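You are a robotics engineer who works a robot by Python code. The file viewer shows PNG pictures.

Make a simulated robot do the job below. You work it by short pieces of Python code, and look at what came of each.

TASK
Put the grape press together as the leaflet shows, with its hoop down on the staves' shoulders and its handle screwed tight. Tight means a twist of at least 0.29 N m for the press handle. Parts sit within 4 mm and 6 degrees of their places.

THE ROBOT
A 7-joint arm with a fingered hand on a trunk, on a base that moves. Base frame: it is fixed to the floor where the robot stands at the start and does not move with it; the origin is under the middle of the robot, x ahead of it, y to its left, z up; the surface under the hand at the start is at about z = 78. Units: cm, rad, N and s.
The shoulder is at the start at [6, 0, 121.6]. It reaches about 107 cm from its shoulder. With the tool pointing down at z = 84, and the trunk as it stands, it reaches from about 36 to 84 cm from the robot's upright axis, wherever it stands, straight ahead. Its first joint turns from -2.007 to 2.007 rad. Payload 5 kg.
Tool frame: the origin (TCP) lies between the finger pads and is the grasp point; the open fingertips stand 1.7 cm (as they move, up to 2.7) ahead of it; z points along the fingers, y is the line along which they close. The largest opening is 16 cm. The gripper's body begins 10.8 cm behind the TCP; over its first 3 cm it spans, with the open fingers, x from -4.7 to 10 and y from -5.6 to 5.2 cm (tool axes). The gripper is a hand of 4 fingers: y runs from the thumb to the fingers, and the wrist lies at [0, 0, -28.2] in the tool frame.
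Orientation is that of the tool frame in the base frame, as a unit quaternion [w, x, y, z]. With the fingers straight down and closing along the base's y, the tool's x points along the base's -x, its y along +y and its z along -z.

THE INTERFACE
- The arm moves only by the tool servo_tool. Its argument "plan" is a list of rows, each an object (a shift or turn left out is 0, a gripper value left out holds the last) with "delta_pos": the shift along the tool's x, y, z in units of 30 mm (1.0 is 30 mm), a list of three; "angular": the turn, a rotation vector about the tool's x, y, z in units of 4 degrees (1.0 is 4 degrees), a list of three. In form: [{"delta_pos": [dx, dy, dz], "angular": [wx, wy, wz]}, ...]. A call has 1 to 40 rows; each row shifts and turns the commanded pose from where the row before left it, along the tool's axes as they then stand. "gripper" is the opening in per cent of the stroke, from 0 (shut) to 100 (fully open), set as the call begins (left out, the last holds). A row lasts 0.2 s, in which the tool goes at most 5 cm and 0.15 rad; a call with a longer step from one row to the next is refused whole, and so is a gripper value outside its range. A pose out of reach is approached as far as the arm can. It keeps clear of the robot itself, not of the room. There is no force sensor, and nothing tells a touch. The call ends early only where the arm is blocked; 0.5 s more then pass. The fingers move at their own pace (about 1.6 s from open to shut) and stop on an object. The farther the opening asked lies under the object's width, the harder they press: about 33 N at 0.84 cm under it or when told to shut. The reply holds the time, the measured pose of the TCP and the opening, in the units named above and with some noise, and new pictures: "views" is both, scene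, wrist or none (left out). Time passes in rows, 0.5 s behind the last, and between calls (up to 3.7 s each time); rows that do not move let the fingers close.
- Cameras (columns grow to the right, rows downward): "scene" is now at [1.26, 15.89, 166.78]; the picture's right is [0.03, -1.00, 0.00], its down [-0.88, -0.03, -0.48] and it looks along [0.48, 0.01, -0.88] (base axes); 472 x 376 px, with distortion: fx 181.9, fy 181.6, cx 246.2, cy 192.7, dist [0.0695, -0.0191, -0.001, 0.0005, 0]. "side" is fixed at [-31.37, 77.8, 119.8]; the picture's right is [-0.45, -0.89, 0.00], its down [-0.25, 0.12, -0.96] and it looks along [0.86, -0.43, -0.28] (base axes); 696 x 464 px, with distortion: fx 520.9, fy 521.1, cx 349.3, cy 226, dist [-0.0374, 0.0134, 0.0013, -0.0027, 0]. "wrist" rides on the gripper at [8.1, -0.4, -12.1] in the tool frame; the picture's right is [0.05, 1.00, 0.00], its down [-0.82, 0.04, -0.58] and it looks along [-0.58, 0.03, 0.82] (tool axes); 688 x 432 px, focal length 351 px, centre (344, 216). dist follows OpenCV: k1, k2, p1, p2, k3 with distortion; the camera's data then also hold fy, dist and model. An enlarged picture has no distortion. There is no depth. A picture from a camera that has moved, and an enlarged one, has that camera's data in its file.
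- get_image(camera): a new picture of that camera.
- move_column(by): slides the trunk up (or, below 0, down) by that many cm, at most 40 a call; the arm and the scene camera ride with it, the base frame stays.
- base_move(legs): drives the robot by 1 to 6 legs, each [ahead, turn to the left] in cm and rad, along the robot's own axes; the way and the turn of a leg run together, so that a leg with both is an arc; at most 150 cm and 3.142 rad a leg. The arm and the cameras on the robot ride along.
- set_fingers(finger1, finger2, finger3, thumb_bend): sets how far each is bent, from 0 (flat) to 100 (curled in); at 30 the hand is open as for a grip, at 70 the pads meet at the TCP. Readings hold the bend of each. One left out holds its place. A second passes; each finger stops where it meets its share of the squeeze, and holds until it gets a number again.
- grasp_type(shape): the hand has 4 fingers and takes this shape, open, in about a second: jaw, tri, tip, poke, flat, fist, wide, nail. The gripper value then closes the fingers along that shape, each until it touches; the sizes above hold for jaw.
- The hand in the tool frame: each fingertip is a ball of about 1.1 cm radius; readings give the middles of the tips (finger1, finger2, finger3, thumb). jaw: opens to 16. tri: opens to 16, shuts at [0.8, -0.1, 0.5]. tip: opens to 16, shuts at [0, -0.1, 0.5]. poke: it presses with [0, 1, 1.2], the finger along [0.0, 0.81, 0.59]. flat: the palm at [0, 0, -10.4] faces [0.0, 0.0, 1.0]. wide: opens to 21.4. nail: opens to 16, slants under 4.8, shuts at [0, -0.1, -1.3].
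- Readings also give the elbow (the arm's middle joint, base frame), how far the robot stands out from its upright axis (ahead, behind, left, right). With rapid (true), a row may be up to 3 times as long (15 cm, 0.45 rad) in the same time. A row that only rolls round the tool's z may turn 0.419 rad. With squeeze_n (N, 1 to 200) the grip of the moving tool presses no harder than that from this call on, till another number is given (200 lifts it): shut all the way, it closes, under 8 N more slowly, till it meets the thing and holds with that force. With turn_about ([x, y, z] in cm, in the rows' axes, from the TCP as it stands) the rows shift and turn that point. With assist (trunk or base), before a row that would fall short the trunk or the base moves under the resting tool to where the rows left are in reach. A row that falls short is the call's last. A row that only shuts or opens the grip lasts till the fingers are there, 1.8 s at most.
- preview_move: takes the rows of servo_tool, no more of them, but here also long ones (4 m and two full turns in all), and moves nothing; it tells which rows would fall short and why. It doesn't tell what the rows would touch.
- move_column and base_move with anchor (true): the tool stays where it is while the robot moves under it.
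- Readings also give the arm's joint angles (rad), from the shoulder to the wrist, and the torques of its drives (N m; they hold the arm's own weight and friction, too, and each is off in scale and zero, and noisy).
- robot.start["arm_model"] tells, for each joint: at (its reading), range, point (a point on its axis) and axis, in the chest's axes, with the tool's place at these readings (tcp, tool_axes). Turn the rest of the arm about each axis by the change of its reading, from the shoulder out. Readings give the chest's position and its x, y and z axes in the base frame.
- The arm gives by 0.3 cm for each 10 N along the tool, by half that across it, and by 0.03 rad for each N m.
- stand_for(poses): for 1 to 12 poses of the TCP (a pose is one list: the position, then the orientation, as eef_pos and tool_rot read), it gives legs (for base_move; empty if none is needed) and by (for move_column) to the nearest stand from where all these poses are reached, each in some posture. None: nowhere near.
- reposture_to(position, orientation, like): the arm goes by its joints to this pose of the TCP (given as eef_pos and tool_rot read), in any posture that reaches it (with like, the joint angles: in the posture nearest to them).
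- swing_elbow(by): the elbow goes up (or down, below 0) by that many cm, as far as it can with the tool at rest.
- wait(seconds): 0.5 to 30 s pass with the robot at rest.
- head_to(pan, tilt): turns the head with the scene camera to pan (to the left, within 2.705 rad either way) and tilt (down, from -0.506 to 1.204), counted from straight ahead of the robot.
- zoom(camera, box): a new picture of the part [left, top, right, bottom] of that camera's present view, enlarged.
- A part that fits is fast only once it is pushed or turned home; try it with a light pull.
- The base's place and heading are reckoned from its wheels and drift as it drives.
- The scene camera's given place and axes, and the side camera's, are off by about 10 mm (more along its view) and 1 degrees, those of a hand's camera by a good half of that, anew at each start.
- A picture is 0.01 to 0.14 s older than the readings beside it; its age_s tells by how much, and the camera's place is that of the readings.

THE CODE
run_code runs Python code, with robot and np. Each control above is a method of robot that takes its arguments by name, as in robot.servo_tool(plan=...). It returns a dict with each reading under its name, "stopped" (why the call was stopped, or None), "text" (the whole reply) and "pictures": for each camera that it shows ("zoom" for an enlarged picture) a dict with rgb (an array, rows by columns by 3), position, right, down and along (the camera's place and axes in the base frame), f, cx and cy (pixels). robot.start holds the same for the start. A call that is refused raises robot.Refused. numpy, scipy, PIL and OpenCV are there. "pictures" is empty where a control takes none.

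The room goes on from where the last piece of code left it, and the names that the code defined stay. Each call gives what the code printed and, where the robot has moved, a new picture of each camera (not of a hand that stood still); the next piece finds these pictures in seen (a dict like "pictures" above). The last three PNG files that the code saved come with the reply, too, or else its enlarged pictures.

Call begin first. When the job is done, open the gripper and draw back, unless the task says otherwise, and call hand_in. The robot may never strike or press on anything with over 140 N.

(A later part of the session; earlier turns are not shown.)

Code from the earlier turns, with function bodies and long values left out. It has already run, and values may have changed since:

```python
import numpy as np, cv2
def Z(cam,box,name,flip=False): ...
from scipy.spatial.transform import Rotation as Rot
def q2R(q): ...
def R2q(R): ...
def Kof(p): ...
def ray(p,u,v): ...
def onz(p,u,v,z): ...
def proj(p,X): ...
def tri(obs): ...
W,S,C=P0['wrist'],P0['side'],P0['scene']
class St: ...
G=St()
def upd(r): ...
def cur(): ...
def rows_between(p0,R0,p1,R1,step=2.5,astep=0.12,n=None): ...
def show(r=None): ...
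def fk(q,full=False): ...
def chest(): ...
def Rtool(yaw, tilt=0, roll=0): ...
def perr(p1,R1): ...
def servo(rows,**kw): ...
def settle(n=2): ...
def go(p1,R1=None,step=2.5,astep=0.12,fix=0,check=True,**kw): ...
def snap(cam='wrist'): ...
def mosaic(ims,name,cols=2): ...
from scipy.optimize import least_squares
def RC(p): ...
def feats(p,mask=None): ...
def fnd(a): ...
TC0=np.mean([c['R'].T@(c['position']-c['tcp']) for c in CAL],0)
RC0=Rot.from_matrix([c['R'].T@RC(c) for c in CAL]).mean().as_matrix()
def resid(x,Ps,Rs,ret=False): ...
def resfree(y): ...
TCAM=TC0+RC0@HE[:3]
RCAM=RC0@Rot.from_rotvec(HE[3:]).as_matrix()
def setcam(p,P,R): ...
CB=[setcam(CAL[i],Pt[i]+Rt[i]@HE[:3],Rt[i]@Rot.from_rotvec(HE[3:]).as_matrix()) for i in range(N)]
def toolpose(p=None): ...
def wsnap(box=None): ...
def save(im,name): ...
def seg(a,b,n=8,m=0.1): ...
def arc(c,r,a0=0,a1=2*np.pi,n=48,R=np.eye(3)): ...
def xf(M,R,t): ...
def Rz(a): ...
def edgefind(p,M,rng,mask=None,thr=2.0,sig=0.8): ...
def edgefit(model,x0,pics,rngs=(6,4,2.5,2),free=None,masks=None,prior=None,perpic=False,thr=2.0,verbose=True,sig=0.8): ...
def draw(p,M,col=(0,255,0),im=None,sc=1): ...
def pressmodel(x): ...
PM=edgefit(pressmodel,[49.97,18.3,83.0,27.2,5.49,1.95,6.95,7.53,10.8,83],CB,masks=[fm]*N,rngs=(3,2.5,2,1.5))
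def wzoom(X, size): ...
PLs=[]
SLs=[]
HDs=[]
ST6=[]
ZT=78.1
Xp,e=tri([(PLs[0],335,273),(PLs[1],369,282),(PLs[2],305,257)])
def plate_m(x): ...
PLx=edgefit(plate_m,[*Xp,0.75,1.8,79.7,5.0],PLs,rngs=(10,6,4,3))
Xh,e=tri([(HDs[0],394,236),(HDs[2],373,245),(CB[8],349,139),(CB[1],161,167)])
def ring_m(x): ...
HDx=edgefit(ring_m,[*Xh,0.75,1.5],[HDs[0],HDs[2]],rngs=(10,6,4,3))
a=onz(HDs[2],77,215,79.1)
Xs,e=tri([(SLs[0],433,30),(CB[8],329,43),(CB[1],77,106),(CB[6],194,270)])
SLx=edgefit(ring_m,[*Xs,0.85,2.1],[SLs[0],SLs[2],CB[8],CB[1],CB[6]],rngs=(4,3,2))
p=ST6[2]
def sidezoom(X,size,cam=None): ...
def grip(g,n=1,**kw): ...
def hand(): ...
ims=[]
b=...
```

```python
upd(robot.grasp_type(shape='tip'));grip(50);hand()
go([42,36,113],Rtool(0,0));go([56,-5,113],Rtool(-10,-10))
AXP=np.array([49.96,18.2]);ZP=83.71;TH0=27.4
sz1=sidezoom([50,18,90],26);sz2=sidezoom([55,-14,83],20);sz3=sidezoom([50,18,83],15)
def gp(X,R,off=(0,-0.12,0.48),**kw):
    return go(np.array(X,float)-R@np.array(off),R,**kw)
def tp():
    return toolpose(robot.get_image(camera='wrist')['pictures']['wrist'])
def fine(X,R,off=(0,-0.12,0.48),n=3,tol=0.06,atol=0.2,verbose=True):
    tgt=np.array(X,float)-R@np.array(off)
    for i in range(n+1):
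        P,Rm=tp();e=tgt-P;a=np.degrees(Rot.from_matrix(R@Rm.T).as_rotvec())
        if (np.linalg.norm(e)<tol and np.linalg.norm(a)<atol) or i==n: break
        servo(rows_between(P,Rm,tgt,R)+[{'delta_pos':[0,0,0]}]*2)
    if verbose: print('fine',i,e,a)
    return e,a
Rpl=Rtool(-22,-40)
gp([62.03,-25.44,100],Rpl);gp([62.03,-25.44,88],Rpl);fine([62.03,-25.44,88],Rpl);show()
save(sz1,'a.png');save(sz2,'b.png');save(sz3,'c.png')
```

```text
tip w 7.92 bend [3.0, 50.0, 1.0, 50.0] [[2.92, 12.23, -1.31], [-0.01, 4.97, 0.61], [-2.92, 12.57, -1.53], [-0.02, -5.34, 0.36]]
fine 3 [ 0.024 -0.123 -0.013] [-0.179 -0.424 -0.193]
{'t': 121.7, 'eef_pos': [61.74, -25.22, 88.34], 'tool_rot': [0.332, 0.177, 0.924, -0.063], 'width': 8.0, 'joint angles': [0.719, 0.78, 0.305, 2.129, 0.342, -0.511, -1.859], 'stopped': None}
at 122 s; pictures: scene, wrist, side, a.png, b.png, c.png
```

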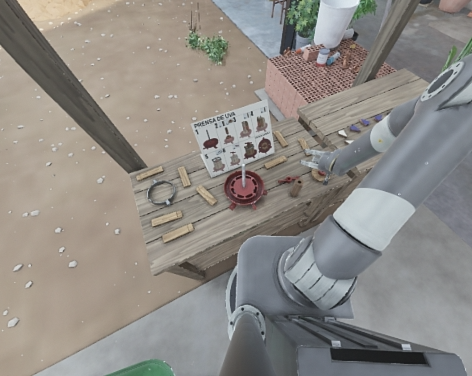

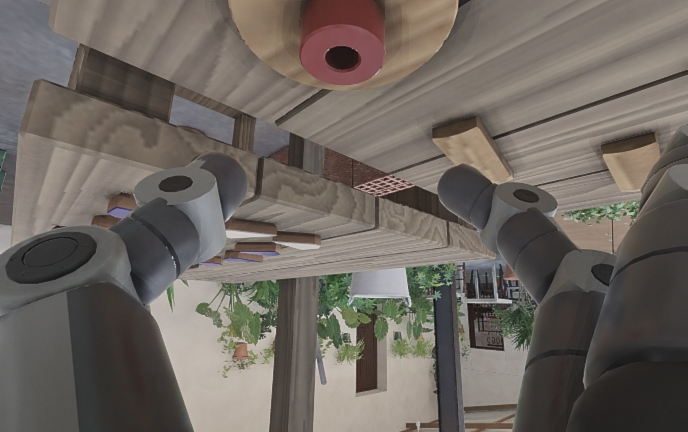

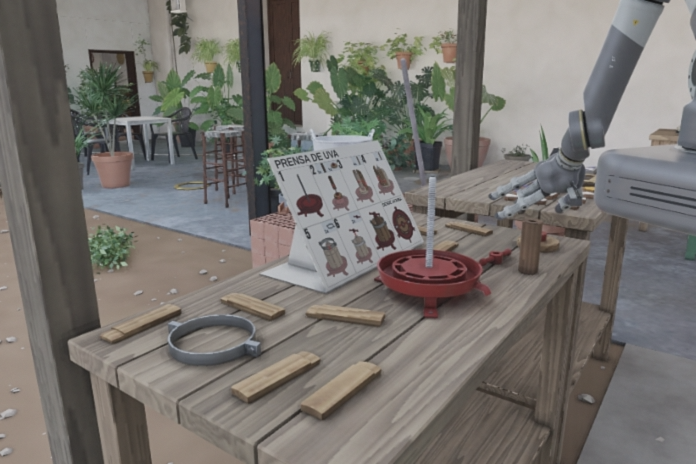

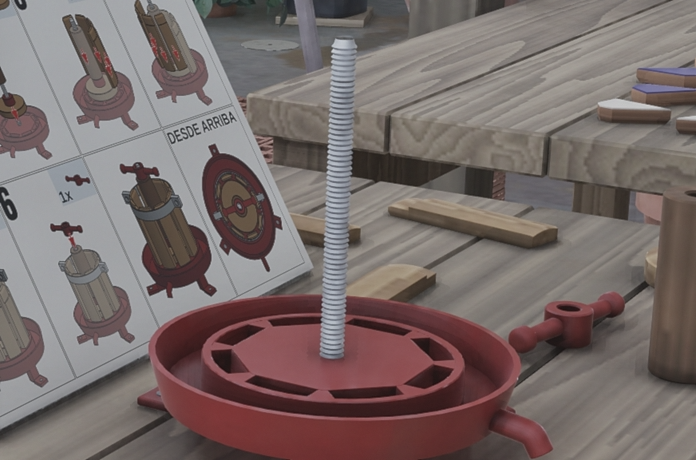

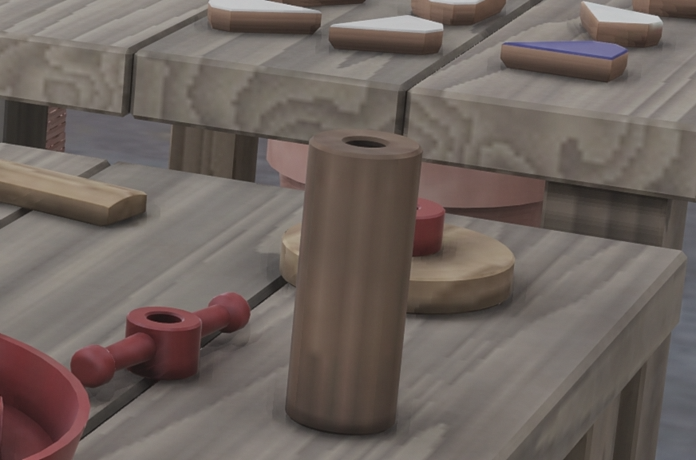

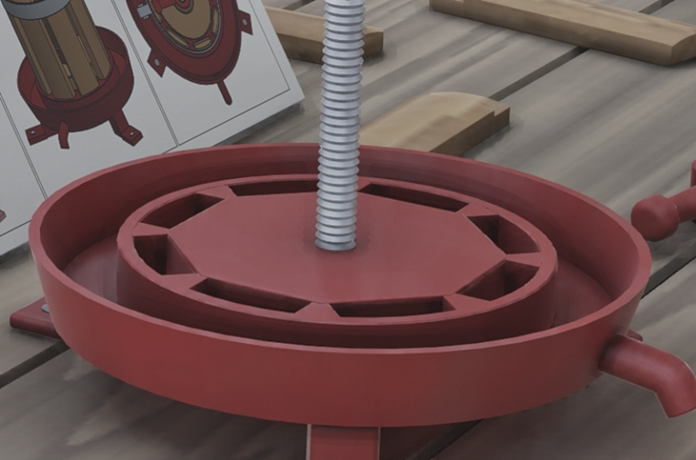

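```python
SP0=np.array(S['position']);SR0=RC(S)
def scam(p,x): return setcam(p,SP0+x[:3],Rot.from_rotvec(x[3:6]).as_matrix()@SR0)
obs=[(sz1,(344,38.5),(49.98,18.2,101.5)),(sz3,(335.5,243),(49.96,18.2,83.71)),(sz2,(366,142),(49.26,-8.99,90.0)),(sz2,(163,318),(57.43,-6.58,80.3))]
def pr(x): return np.r_[np.concatenate([(proj(scam(p,x),X)[0]-u)/1.5 for p,u,X in obs]),x[:3]/1.0,x[3:6]/0.017]
SX=least_squares(pr,np.zeros(6)).x;print(SX[:3],np.degrees(SX[3:]),pr(SX))
Mp=pressmodel(PM)
for rg in (6,4,3):
    e=edgefind(scam(sz3,SX),Mp,rg)
    SX=least_squares(lambda x:np.r_[pr(x),0.4*((proj(scam(sz3,x),Mp[:,:3])-e[0])*e[1]).sum(1)[e[2]]],SX,loss='soft_l1').x
print(SX[:3],np.degrees(SX[3:]),pr(SX))
SC=scam(S,SX)
def sz(X,size): return scam(sidezoom(X,size,SC),SX)
w=wzoom([62.03,-25.44,81],9)
x=edgefit(plate_m,PLx,[w],free=[0,1],rngs=(14,8,4,3));print(x-PLx)
mosaic([draw(scam(sz3,SX),Mp),draw(w,plate_m(PLx))],'a.png')
```

```text
[ 1.591 -0.378 -0.832] [-0.338 -0.622 -0.596] [ 0.396  2.965 -0.707 -1.563  1.241 -1.59  -0.773  1.359  1.591 -0.378 -0.832 -0.347 -0.638 -0.612]
[ 0.369 -0.521  0.252] [-0.018 -0.437 -0.164] [-0.248  6.764 -0.66   0.261 -0.091  0.227 -0.129  1.473  0.369 -0.521  0.252 -0.019 -0.448 -0.168]
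fit n 86 of 108 med 0.78 inl 0.65
[ 0.118 -0.043  0.     0.     0.     0.     0.   ]
at 122 s; pictures: a.png
```

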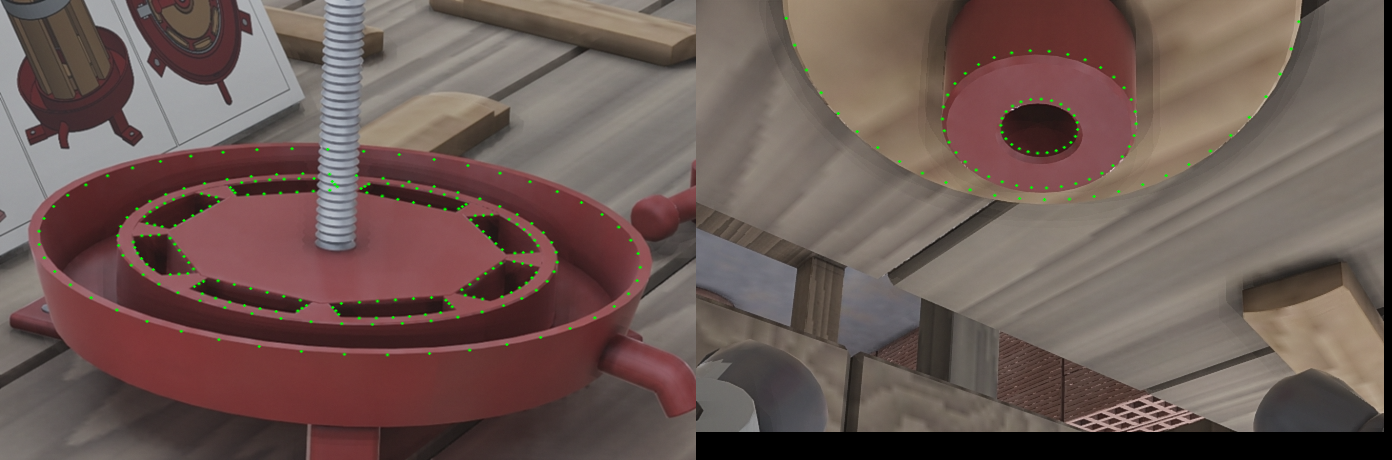

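```python
obs[0]=(sz1,(344,38.5),(49.96,18.2,102.05))
for rg in (3,3):
    e=edgefind(scam(sz3,SX),Mp,rg)
    SX=least_squares(lambda x:np.r_[pr(x),0.4*((proj(scam(sz3,x),Mp[:,:3])-e[0])*e[1]).sum(1)[e[2]]],SX,loss='soft_l1').x
print(SX[:3],np.degrees(SX[3:]),pr(SX));SC=scam(S,SX)
X=np.array([62.08,-25.46,80.95])
gp(X+[0,0,2],Rpl,step=1.5);gp(X,Rpl,step=1);fine(X,Rpl,n=2)
w0=wsnap()
grip(0,squeeze_n=15);settle();hand();show()
w=wsnap();save(w,'a.png')
P,R=w['tcp'],w['R'];print([P+R@np.array(t) for t in G.last['fingertips']])
```

```text
[ 0.306 -0.535  0.3  ] [ 0.002 -0.431 -0.142] [ 0.099  0.328 -0.674  0.281 -0.164  0.221 -0.093  1.406  0.306 -0.535  0.3    0.002 -0.443 -0.145]
fine 2 [-0.028 -0.002  0.068] [-0.156  0.116 -0.123]
tip w 0.01 bend [16.0, 70.0, 18.0, 70.0] [[2.99, 10.7, -0.1], [-0.02, 1.03, 0.63], [-3.0, 10.55, -0.12], [-0.03, -0.83, 0.25]]
{'t': 131.0, 'eef_pos': [61.78, -25.34, 81.18], 'tool_rot': [0.337, 0.178, 0.922, -0.063], 'width': 0.01, 'joint angles': [0.745, 0.981, 0.319, 2.056, 0.328, -0.653, -1.845], 'stopped': None}
[array([ 63.595, -14.407,  79.381]), array([ 62.576, -24.42 ,  80.726]), array([ 67.781, -16.257,  83.248]), array([ 61.665, -26.06 ,  81.017])]
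at 131 s; pictures: scene, wrist, side, a.png
```

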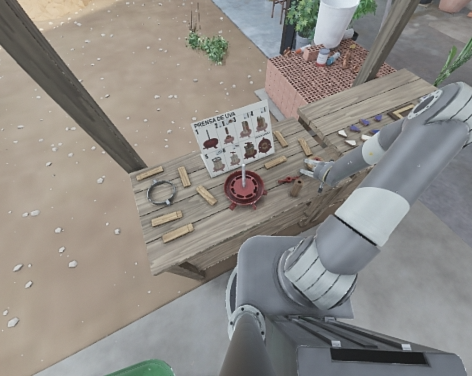

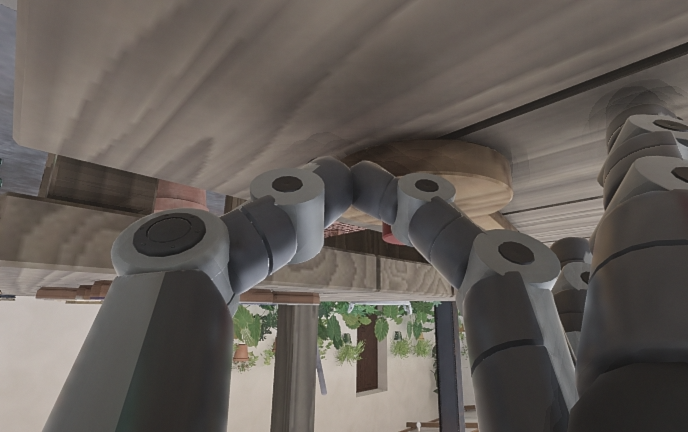

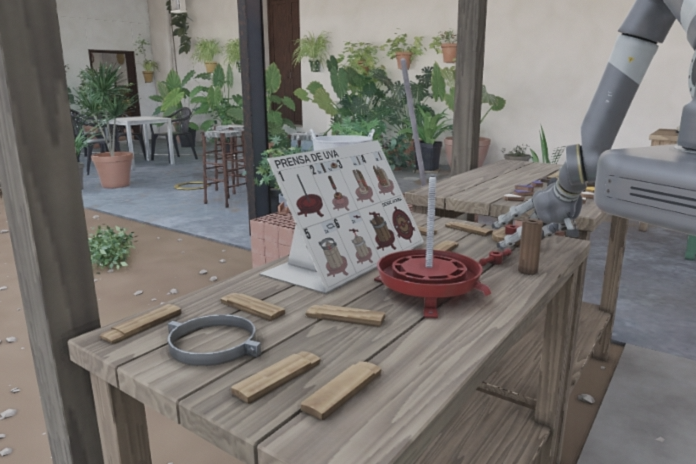

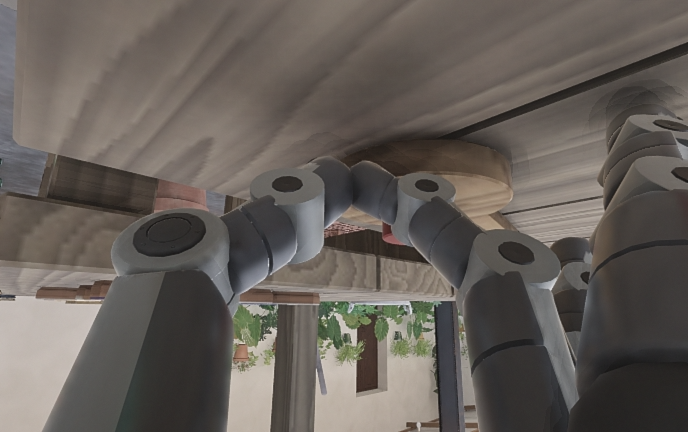

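```python
print(w0['tcp'],w0['R'])
gp(X+[0,0,12],Rpl,step=1.5)
grip(60)
gp([66,-20,100],Rtool(-10,5));settle()
w=wsnap();save(draw(w0,plate_m(PLx)),'a.png')
```

```text
[ 61.867 -25.231  81.25 ] [[-0.71   0.373  0.598]
 [ 0.287  0.928 -0.237]
 [-0.643  0.003 -0.765]]
at 137 s; pictures: scene, wrist, side, a.png
```

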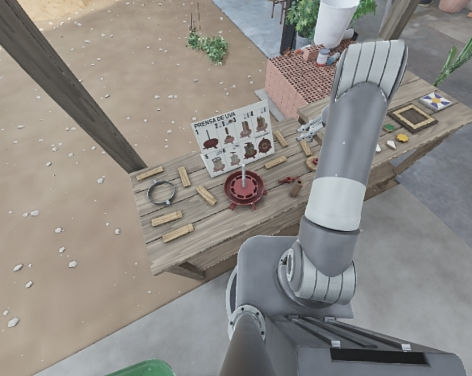

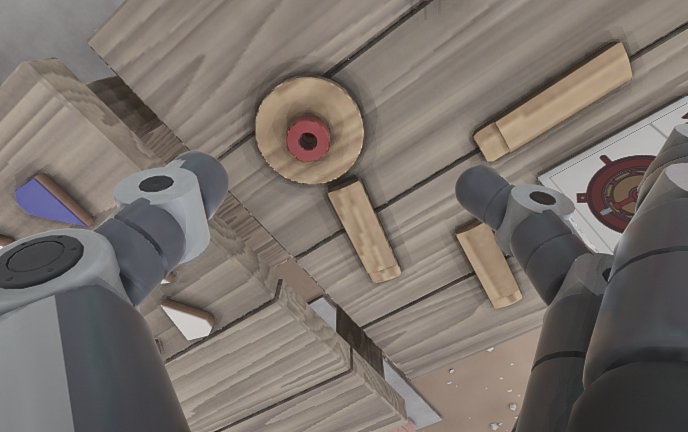

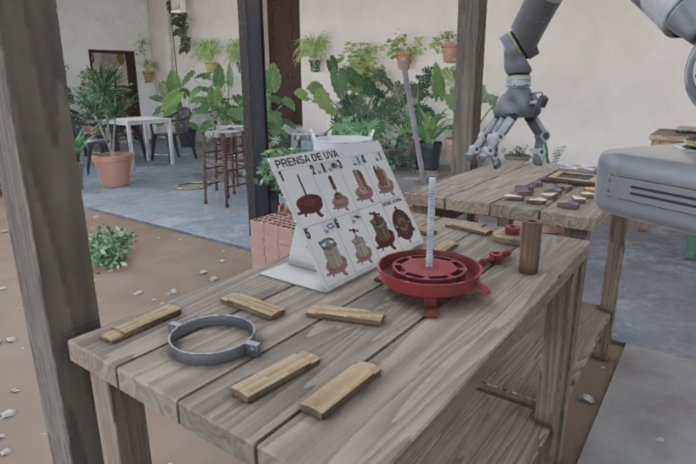

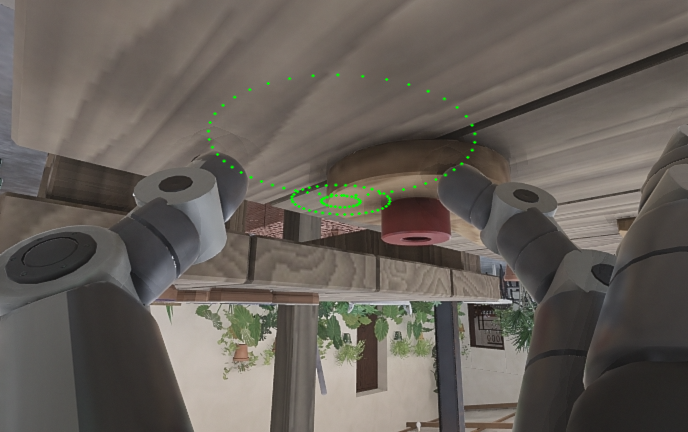

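```python
print(onz(w,308,141,81.75))
print('s8 now',onz(w,344,182,79),onz(w,386,279,79),'before',onz(CB[8],237,274,79),onz(CB[8],266,362,79))
wz=wzoom(onz(w,308,141,81.75),14)
PLx[:2]=onz(w,308,141,81.75)[:2]
PLx=edgefit(plate_m,PLx,[wz],free=[0,1],rngs=(14,8,4,3));print(PLx)
def tipcam(p): return setcam(p,TCAM,RCAM)
def ballring(p,c,r=1.1,n=40):
    d=np.array(c)-p['position'];D=np.linalg.norm(d);d=d/D;a=np.cross(d,[0.3,0.1,1]);a/=np.linalg.norm(a);b=np.cross(d,a)
    return arc(np.array(c)-d*r*r/D,r*np.sqrt(1-r*r/D/D),n=n,R=np.array([a,b,d]).T)
wt=tipcam(wsnap([150,110,540,260]))
im=None
for t in G.last['fingertips']: im=draw(wt,ballring(wt,t),im=im)
wn=setcam(wt,TC0,RC0)
for t in G.last['fingertips']: im=draw(wn,ballring(wn,t),im=im,col=(255,0,0))
mosaic([draw(wz,plate_m(PLx)),im],'a.png');hand()
```

```text
[ 69.602 -23.52   81.75 ]
s8 now [ 75.396 -20.91   79.   ] [ 89.363 -17.423  79.   ] before [ 75.609 -20.528  79.   ] [ 89.209 -16.963  79.   ]
fit n 106 of 108 med 0.21 inl 0.86
[ 69.641 -23.554  81.667   0.794   1.989  79.635   5.3  ]
tip w 9.64 bend [3.0, 46.0, 2.0, 46.0] [[2.99, 12.18, -1.21], [0.02, 5.78, 0.66], [-2.99, 12.3, -1.31], [0.05, -6.08, 0.43]]
at 137 s; pictures: a.png
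```

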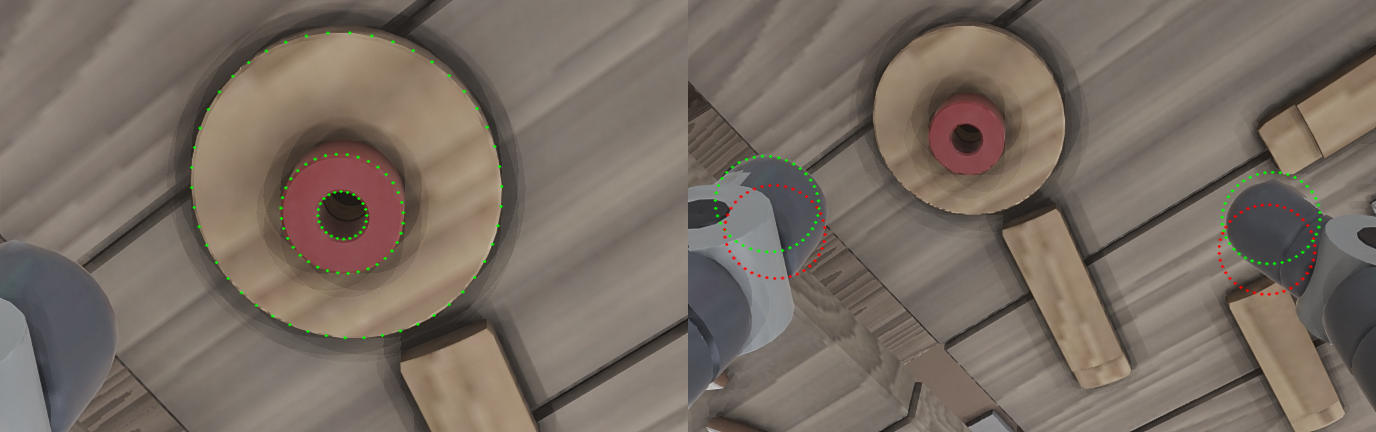

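```python
grip(42)
X=np.array([PLx[0],PLx[1],81.1])
gp(X+[0,0,12],Rpl);ims=[]
for h in (6,3,1.2,0):
    gp(X+[0,0,h],Rpl,step=1);
    if h in(3,0): fine(X+[0,0,h],Rpl,n=1)
    w=wsnap();print(h,w['tcp']+w['R']@[0,-.12,.48]);ims.append(draw(w,plate_m(PLx)))
mosaic(ims,'a.png')
```

```text
6 [ 69.734 -23.674  87.239]
fine 1 [-0.194  0.037  0.09 ] [-0.196  0.091 -0.105]
3 [ 69.836 -23.589  84.01 ]
1.2 [ 69.677 -23.586  82.29 ]
fine 1 [ 0.1    0.045 -0.151] [0.459 0.109 0.046]
0 [ 69.542 -23.603  81.254]
at 147 s; pictures: scene, wrist, side, a.png
```

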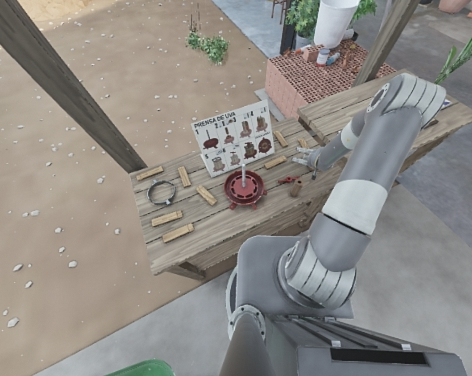

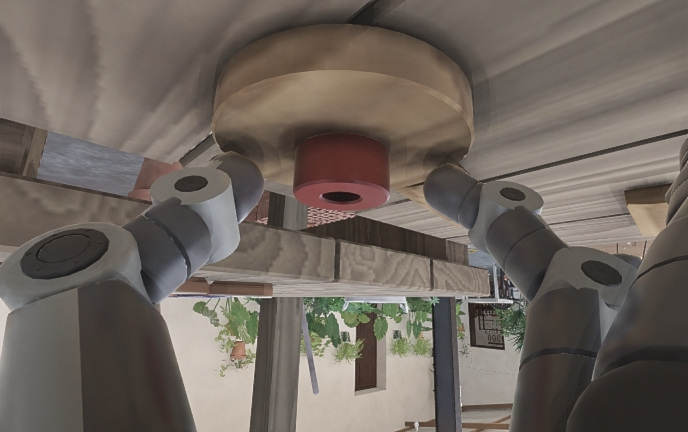

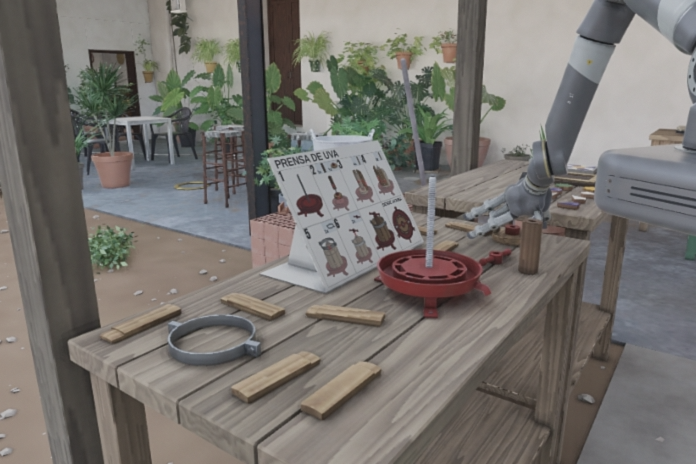

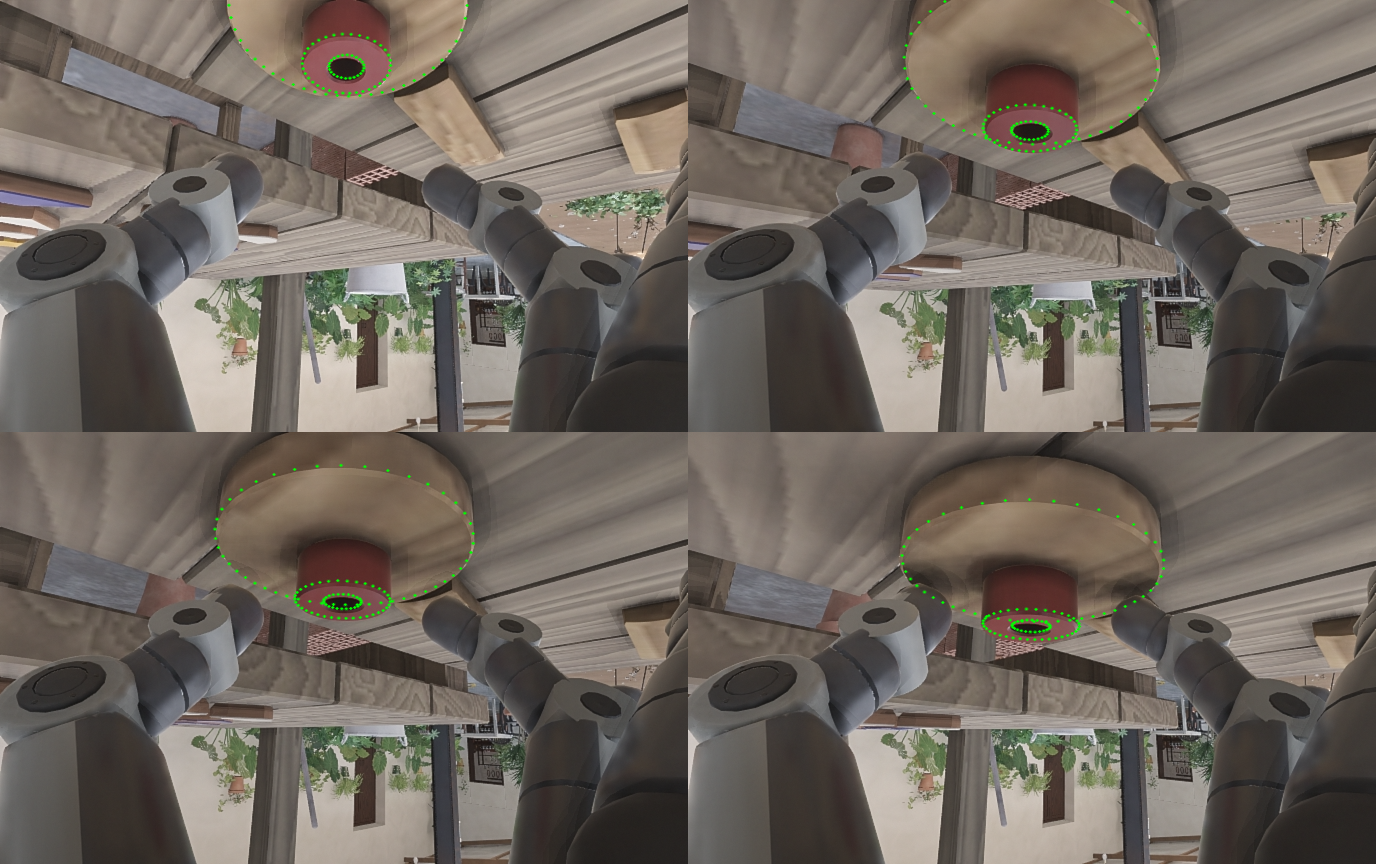

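```python
def mv(d,rot=(0,0,0),step=1.0,about=None,astep=0.08,z=2,**kw):
    # relative move in base axes; rot in degrees about base axes, through the point 'about' (base frame) or the TCP
    p,R=cur();Q=Rot.from_rotvec(np.radians(rot)).as_matrix()
    if about is None:
        rows=rows_between(p,R,p+np.array(d,float),Q@R,step,astep)
    else:
        about=np.array(about,float);n=max(1,int(np.ceil(max(np.linalg.norm(d)/step,np.linalg.norm(np.radians(rot))/astep,np.linalg.norm(np.radians(rot))*np.linalg.norm(p-about)/step))));rows=[];pa,Ra=p,R
        for i in range(1,n+1):
            Qi=Rot.from_rotvec(np.radians(rot)*i/n).as_matrix();pb=about+Qi@(p-about)+np.array(d,float)*i/n;Rb=Qi@R
            rows+=rows_between(pa,Ra,pb,Rb,n=1);pa,Ra=pb,Rb
    r=servo(rows+[{'delta_pos':[0,0,0]}]*z,**kw)
    if r['stopped']: raise RuntimeError(r['stopped'])
    return r
mv([0.08,0.03,-0.2])
grip(0,squeeze_n=14);settle();hand()
w1=wsnap()
mv([0,0,3],step=0.8);hand()
w2=wsnap();wz=wsnap([190,10,500,230])
# plate model in its own frame (origin at the middle of the underside)
def platepts():
    return np.r_[arc([0,0,3.6],0.8,n=24),arc([0,0,3.6],1.9,n=30),arc([0,0,1.52],5.25,n=48),arc([0,0,0.08],5.22,np.radians(158-65),np.radians(158+65),n=20),arc([0,0,1.6],2.0,np.radians(158-70),np.radians(158+70),n=12)]
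def posed(M): return lambda x: xf(M,Rot.from_rotvec(x[3:6]).as_matrix(),x[:3])
x0=np.r_[PLx[:2],ZT+3,0,0,0]
xp=edgefit(posed(platepts()),x0,[w2,wz],free=[0,1,2,3,4],rngs=(12,8,4,3,2));print(xp[:3],np.degrees(xp[3:]),w2['tcp'],wz['tcp'])
mosaic([w1['rgb'],draw(wz,posed(platepts())(xp))],'a.png')
```

```text
tip w 4.86 bend [1.0, 59.0, 3.0, 57.0] [[3.02, 12.51, -1.53], [0.01, 3.33, 0.68], [-2.93, 12.19, -1.14], [-0.1, -4.14, 0.55]]
tip w 0.86 bend [1.0, 70.0, 1.0, 65.0] [[3.02, 12.51, -1.53], [0.02, 0.95, 0.73], [-3.0, 12.45, -1.51], [0.0, -2.12, 0.37]]
fit n 139 of 268 med 0.67 inl 0.64
[ 69.515 -23.572  81.198] [-1.201 -1.118  0.   ] [ 69.332 -23.325  84.141] [ 69.332 -23.325  84.141]
at 151 s; pictures: scene, wrist, side, a.png
```

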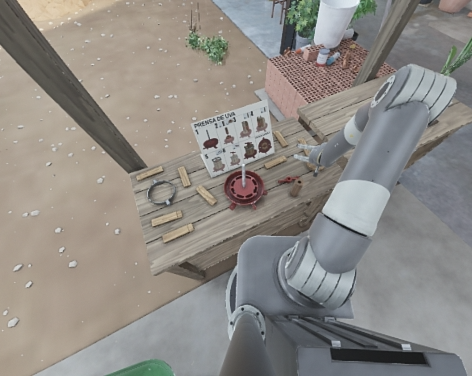

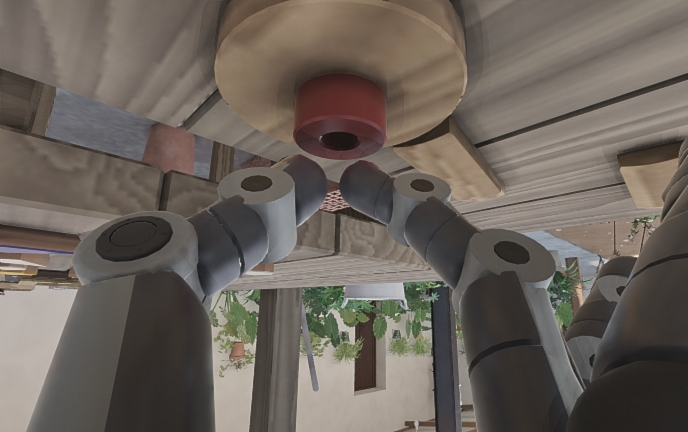

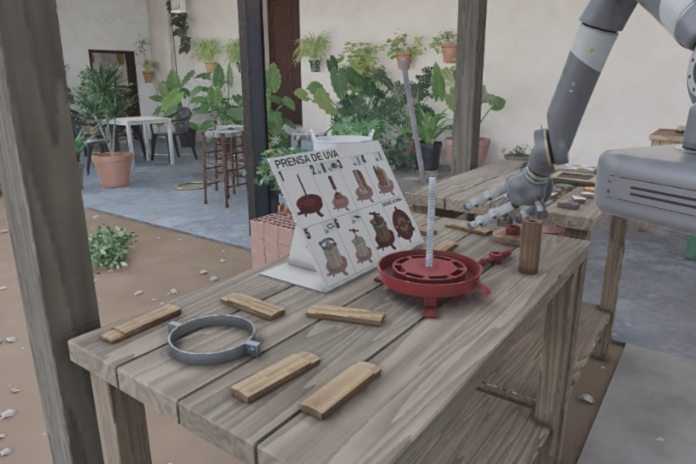

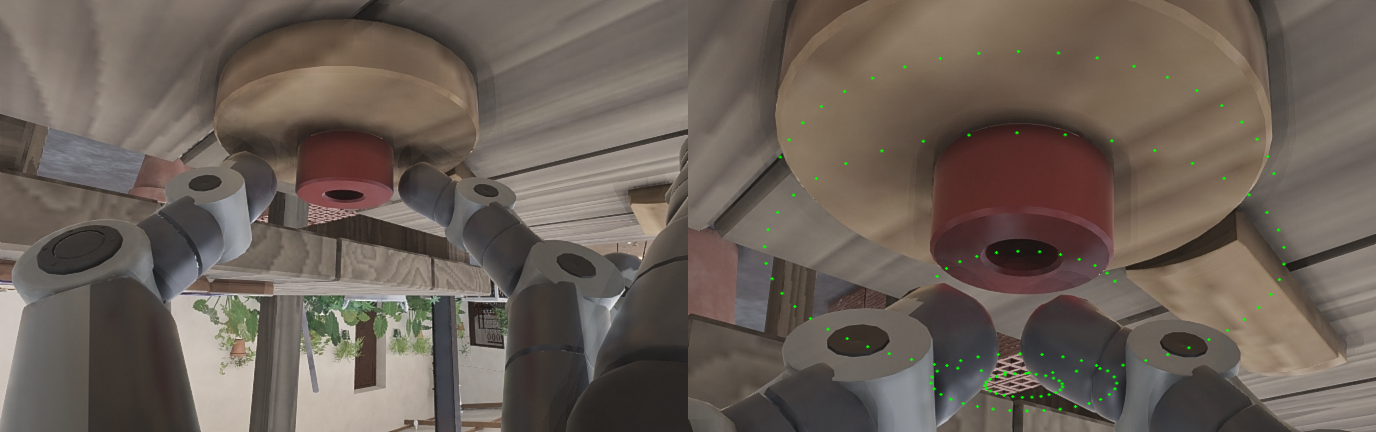

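```python
print(w1['tcp']+w1['R']@[0,3.33,.68])
grip(36,squeeze_n=200);hand()
w=wsnap();wz=wsnap([190,0,500,200])
x=edgefit(posed(platepts()),np.r_[PLx[:2],ZT,0,0,0],[w,wz],free=[0,1,2],rngs=(12,8,4,3,2));print(x[:3])
X=np.array([x[0],x[1],x[2]+3.2])
P,R=tp();mv(X-(P+R@[0,-.12,.48]),step=0.7);e,a=fine(X,Rpl,n=2,tol=0.1,atol=1)
w=wsnap([190,30,500,250])
grip(0,squeeze_n=14);hand();settle(5);hand()
w1=wsnap([190,30,500,250]);mosaic([draw(wz,posed(platepts())(x)),w['rgb'],w1['rgb']],'a.png')
```

```text
[ 71.039 -20.603  81.127]
tip w 5.72 bend [1.0, 56.0, 1.0, 56.0] [[3.02, 12.51, -1.53], [0.03, 3.9, 0.65], [-3.0, 12.45, -1.51], [0.04, -4.15, 0.47]]
fit n 213 of 268 med 0.53 inl 0.77
[ 69.337 -23.577  78.325]
fine 2 [-0.1   -0.028 -0.1  ] [ 0.015  0.087 -0.055]
tip w 3.41 bend [6.0, 62.0, 7.0, 61.0] [[2.92, 12.02, -1.13], [0.0, 2.52, 0.6], [-3.06, 11.9, -0.9], [-0.06, -3.04, 0.46]]
tip w 3.35 bend [21.0, 62.0, 27.0, 61.0] [[3.03, 10.2, 0.07], [0.0, 2.52, 0.6], [-2.99, 9.46, 0.38], [-0.06, -3.04, 0.46]]
at 158 s; pictures: scene, wrist, side, a.png
```

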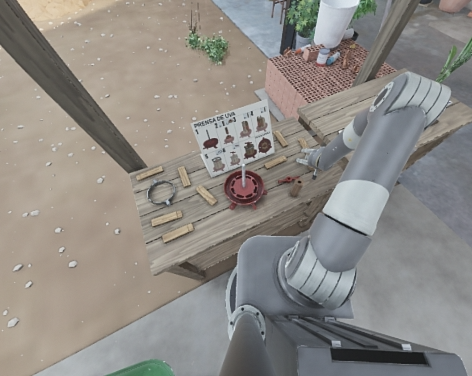

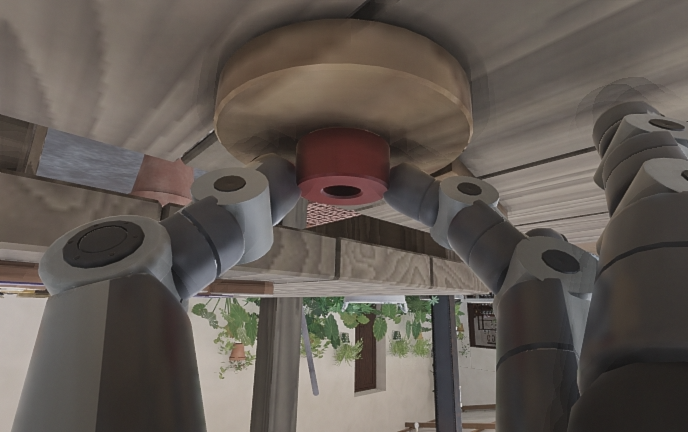

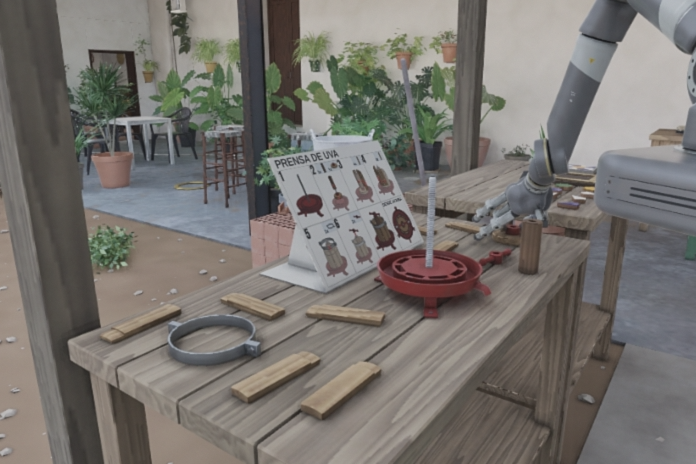

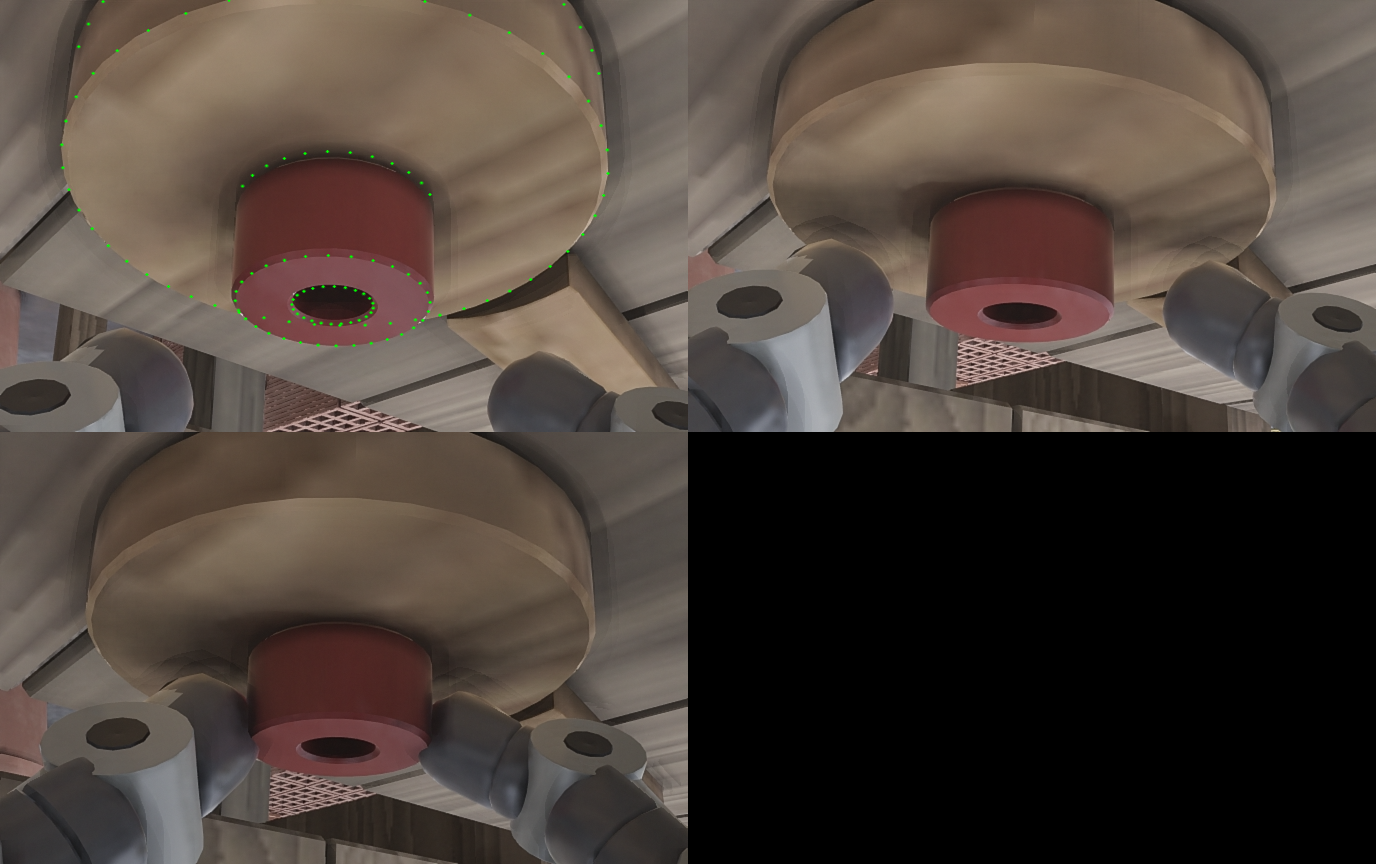

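```python
mv([0,0,1.0],step=0.4);hand()
settle(5);hand()
w2=wsnap([190,30,500,250]);print(w1['tcp'],w2['tcp']);mosaic([w1['rgb'],w2['rgb']],'a.png')
```

```text
tip w 3.35 bend [26.0, 62.0, 27.0, 61.0] [[3.0, 9.5, 0.53], [0.0, 2.52, 0.6], [-2.95, 9.4, 0.5], [-0.06, -3.04, 0.46]]
tip w 3.35 bend [26.0, 62.0, 27.0, 61.0] [[3.0, 9.5, 0.53], [0.0, 2.52, 0.6], [-2.95, 9.4, 0.5], [-0.06, -3.04, 0.46]]
[ 69.115 -23.317  81.969] [ 69.136 -23.258  83.036]
at 160 s; pictures: scene, wrist, side, a.png
```

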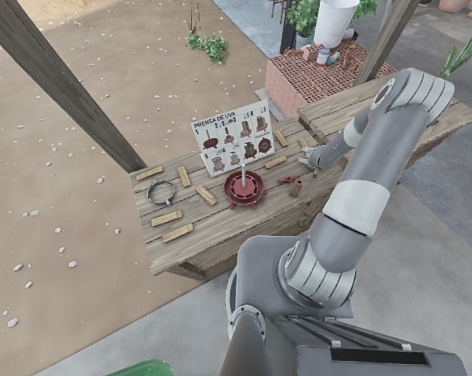

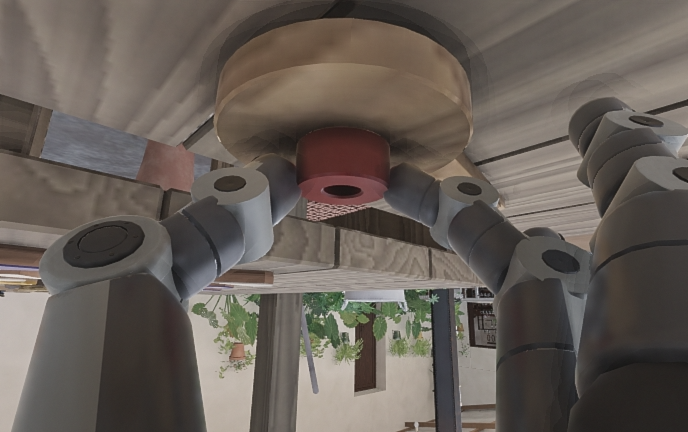

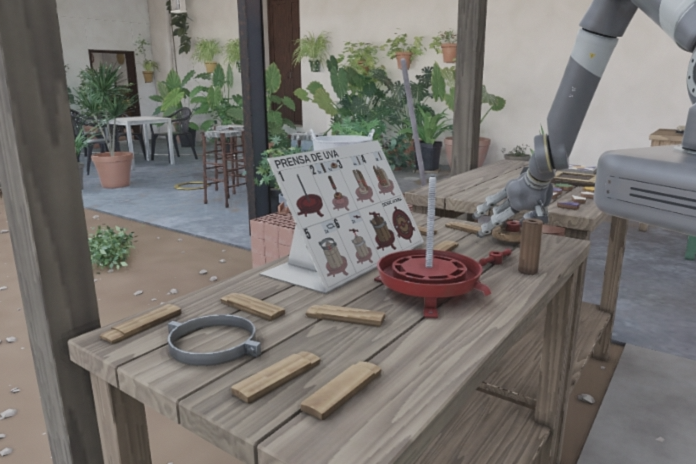

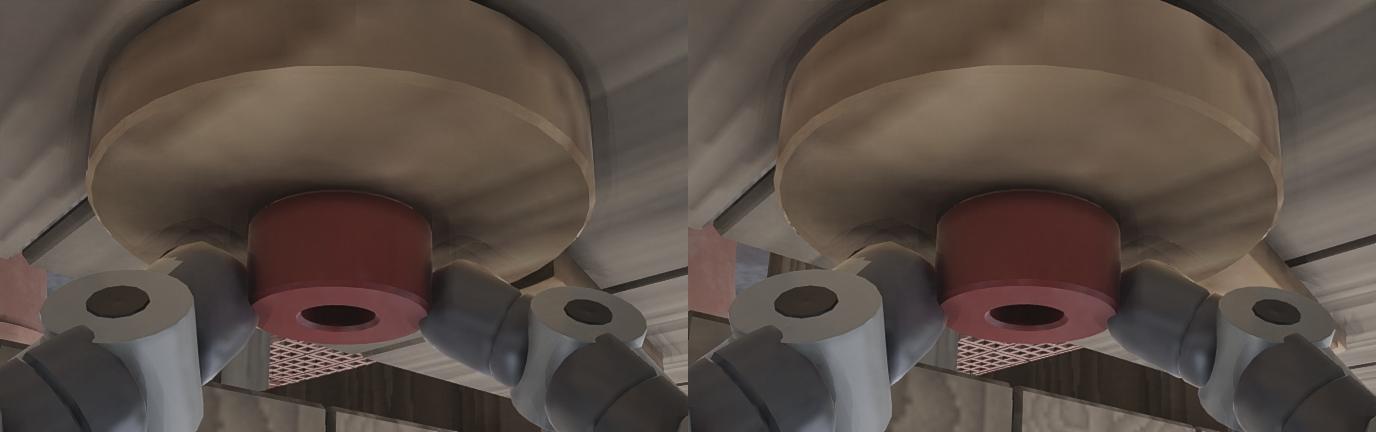

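```python
def platepts(az=158):
    a=np.radians(az)
    return np.r_[arc([0,0,3.6],0.8,n=24),arc([0,0,3.6],1.9,n=30),arc([0,0,1.52],5.28,a-2,a+2,n=36),arc([0,0,0.1],5.25,a-1.1,a+1.1,n=20),arc([0,0,1.62],2.0,a-1.2,a+1.2,n=12)]
def plate6(x):
    a=np.radians(158)
    M=np.r_[arc([0,0,3.6],x[6],n=24),arc([0,0,3.6],x[7],n=30),arc([0,0,x[8]],x[9],a-1.2,a+1.2,n=24),arc([0,0,x[10]],x[9],a-1.1,a+1.1,n=20),arc([0,0,x[8]],x[9],a+1.7,a+2.2,n=6),arc([0,0,x[8]],x[9],a-2.2,a-1.7,n=6)]
    return xf(M,Rot.from_rotvec(x[3:6]).as_matrix(),x[:3])
wa=wsnap([170,0,520,220]);wb=wsnap([270,120,420,215])
xp=edgefit(plate6,np.r_[69.33,-23.55,79.35,0,0,0,.8,1.9,1.52,5.28,.1],[wa,wb],free=[0,1,2,3,4],rngs=(12,8,4,3,2));print(xp[:3],np.degrees(xp[3:6]))
xp2=edgefit(plate6,xp,[wa,wb],free=[0,1,2,6,7,8,10],rngs=(4,3,2));print(xp2)
mosaic([draw(wa,plate6(xp)),draw(wb,plate6(xp))],'a.png')
OP=wa['R'].T@(xp[:3]-wa['tcp']);NP=wa['R'].T@Rot.from_rotvec(xp[3:6]).apply([0,0,1]);print(OP,NP)
mv([0,0,8],step=1.5);mv([0,0,17],step=2)
Rp2=Rtool(15,-40)
gp([*AXP,103.6],Rp2,off=OP,step=2,astep=0.06);fine([*AXP,103.6],Rp2,off=OP,n=2);hand();show()
save(sz([*AXP,104],12),'b.png')
```

```text
fit n 119 of 220 med 0.5 inl 0.69
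[ 69.388 -23.453  79.43 ] [-0.1    0.315  0.   ]
fit n 156 of 220 med 0.23 inl 0.93
[ 69.465 -23.474  79.403  -0.002   0.005   0.      0.895   1.899   1.473   5.28   -0.08 ]
[ 2.087 -0.088  2.956] [-0.647  0.004 -0.762]
fine 2 [ 0.04  -0.011  0.101] [-0.095  0.338 -0.339]
tip w 3.34 bend [26.0, 62.0, 27.0, 61.0] [[3.0, 9.5, 0.53], [0.0, 2.52, 0.6], [-2.95, 9.4, 0.5], [-0.06, -3.04, 0.46]]
{'t': 170.6, 'eef_pos': [49.62, 18.21, 107.11], 'tool_rot': [0.342, -0.125, 0.93, 0.046], 'width': 3.34, 'joint angles': [-0.119, 0.04, 0.358, 2.559, 0.836, -0.241, -2.124], 'stopped': None}
at 171 s; pictures: scene, wrist, side, a.png, b.png
```

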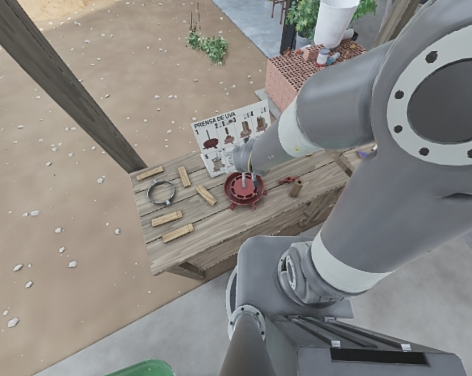

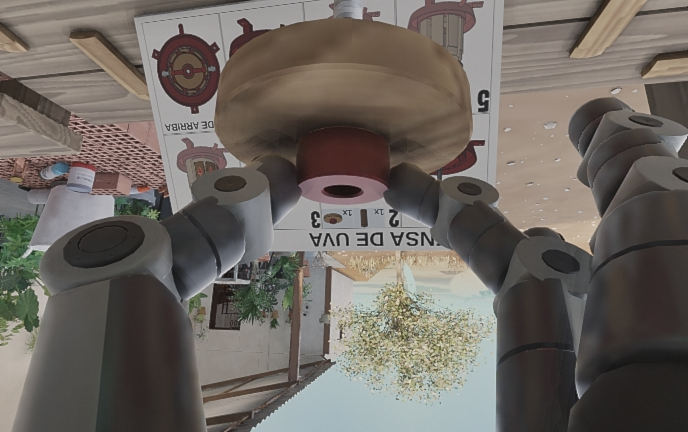

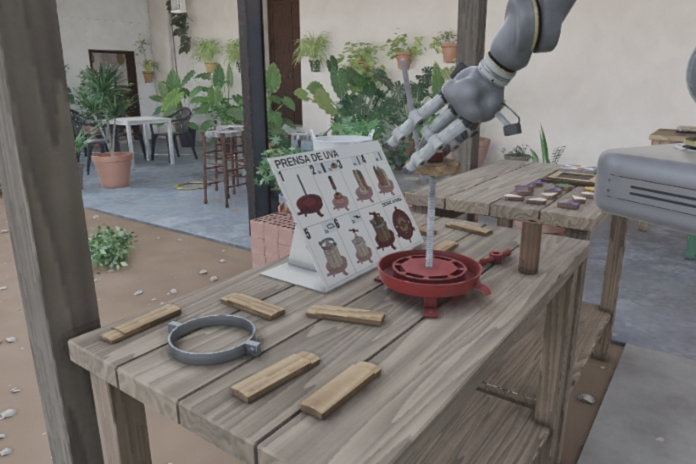

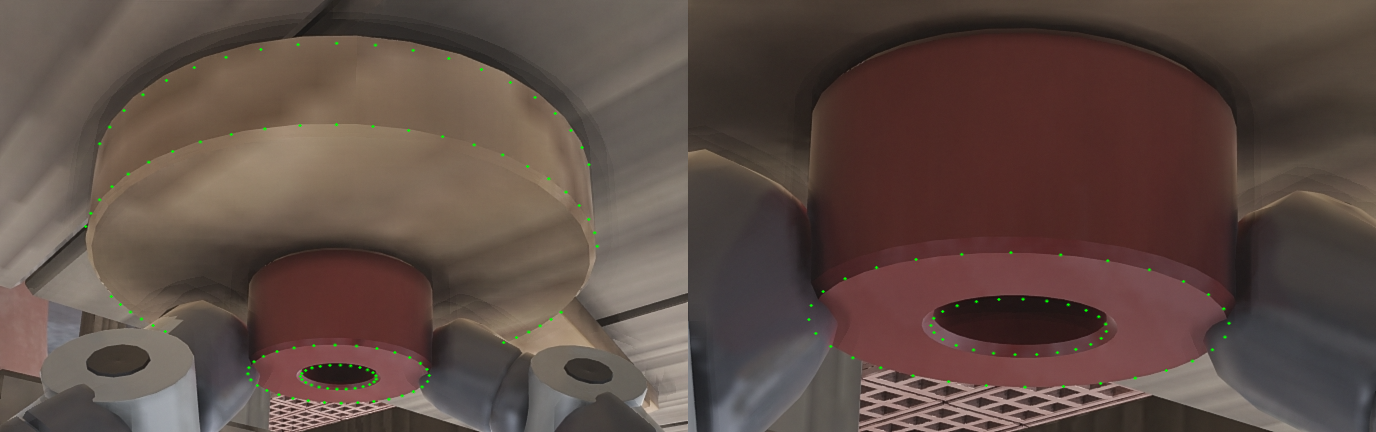

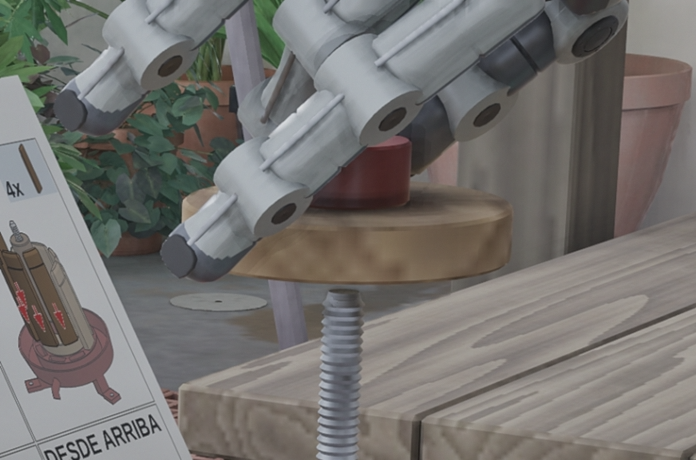

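```python
Rp2=Rtool(58,-40)
mv([0,0,0.5],rot=[0,0,43],about=[*AXP,103.6],astep=0.06);show()
fine([*AXP,103.0],Rp2,off=OP,n=2)
def axisline(z0,z1,r=0.7,cam=None,c=None,n=14):
    c=AXP if c is None else c
    d=np.r_[c-cam['position'][:2],0];D=np.linalg.norm(d);d/=D;t=np.array([-d[1],d[0],0]);k=np.sqrt(1-r*r/D/D)
    return np.concatenate([seg(np.r_[c,z0]+s*r*k*t-d*r*r/D,np.r_[c,z1]+s*r*k*t-d*r*r/D,n,0) for s in(-1,1)])
w=wsnap([190,0,500,200]);s1=sz([*AXP,103],12)
Pb=w['tcp']+w['R']@OP
mosaic([draw(w,axisline(96,102,cam=w)),draw(s1,np.r_[axisline(97,102,cam=s1),arc(Pb+[0,0,1.5],5.28),arc(Pb,5.28)])],'a.png');print(Pb)
print(robot.preview_move(plan=rows_between(*cur(),cur()[0]-[0,0,19.3],cur()[1]))['text'])
```

```text
{'t': 174.0, 'eef_pos': [49.8, 17.8, 107.68], 'tool_rot': [0.3, -0.456, 0.821, 0.167], 'width': 3.34, 'joint angles': [0.463, 0.152, 0.557, 2.419, -1.698, -0.565, -0.382], 'stopped': None}
fine 2 [-0.014  0.01   0.033] [-0.141  0.138 -0.088]
[ 49.982  18.199 102.968]
every row is in reach
fingertips at the last pose, as now bent (base frame): [[40.5, 21.3, 85.0], [47.6, 19.6, 86.9], [43.0, 25.1, 88.9], [52.3, 16.6, 87.0]]
at 175 s; pictures: scene, wrist, side, a.png
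```

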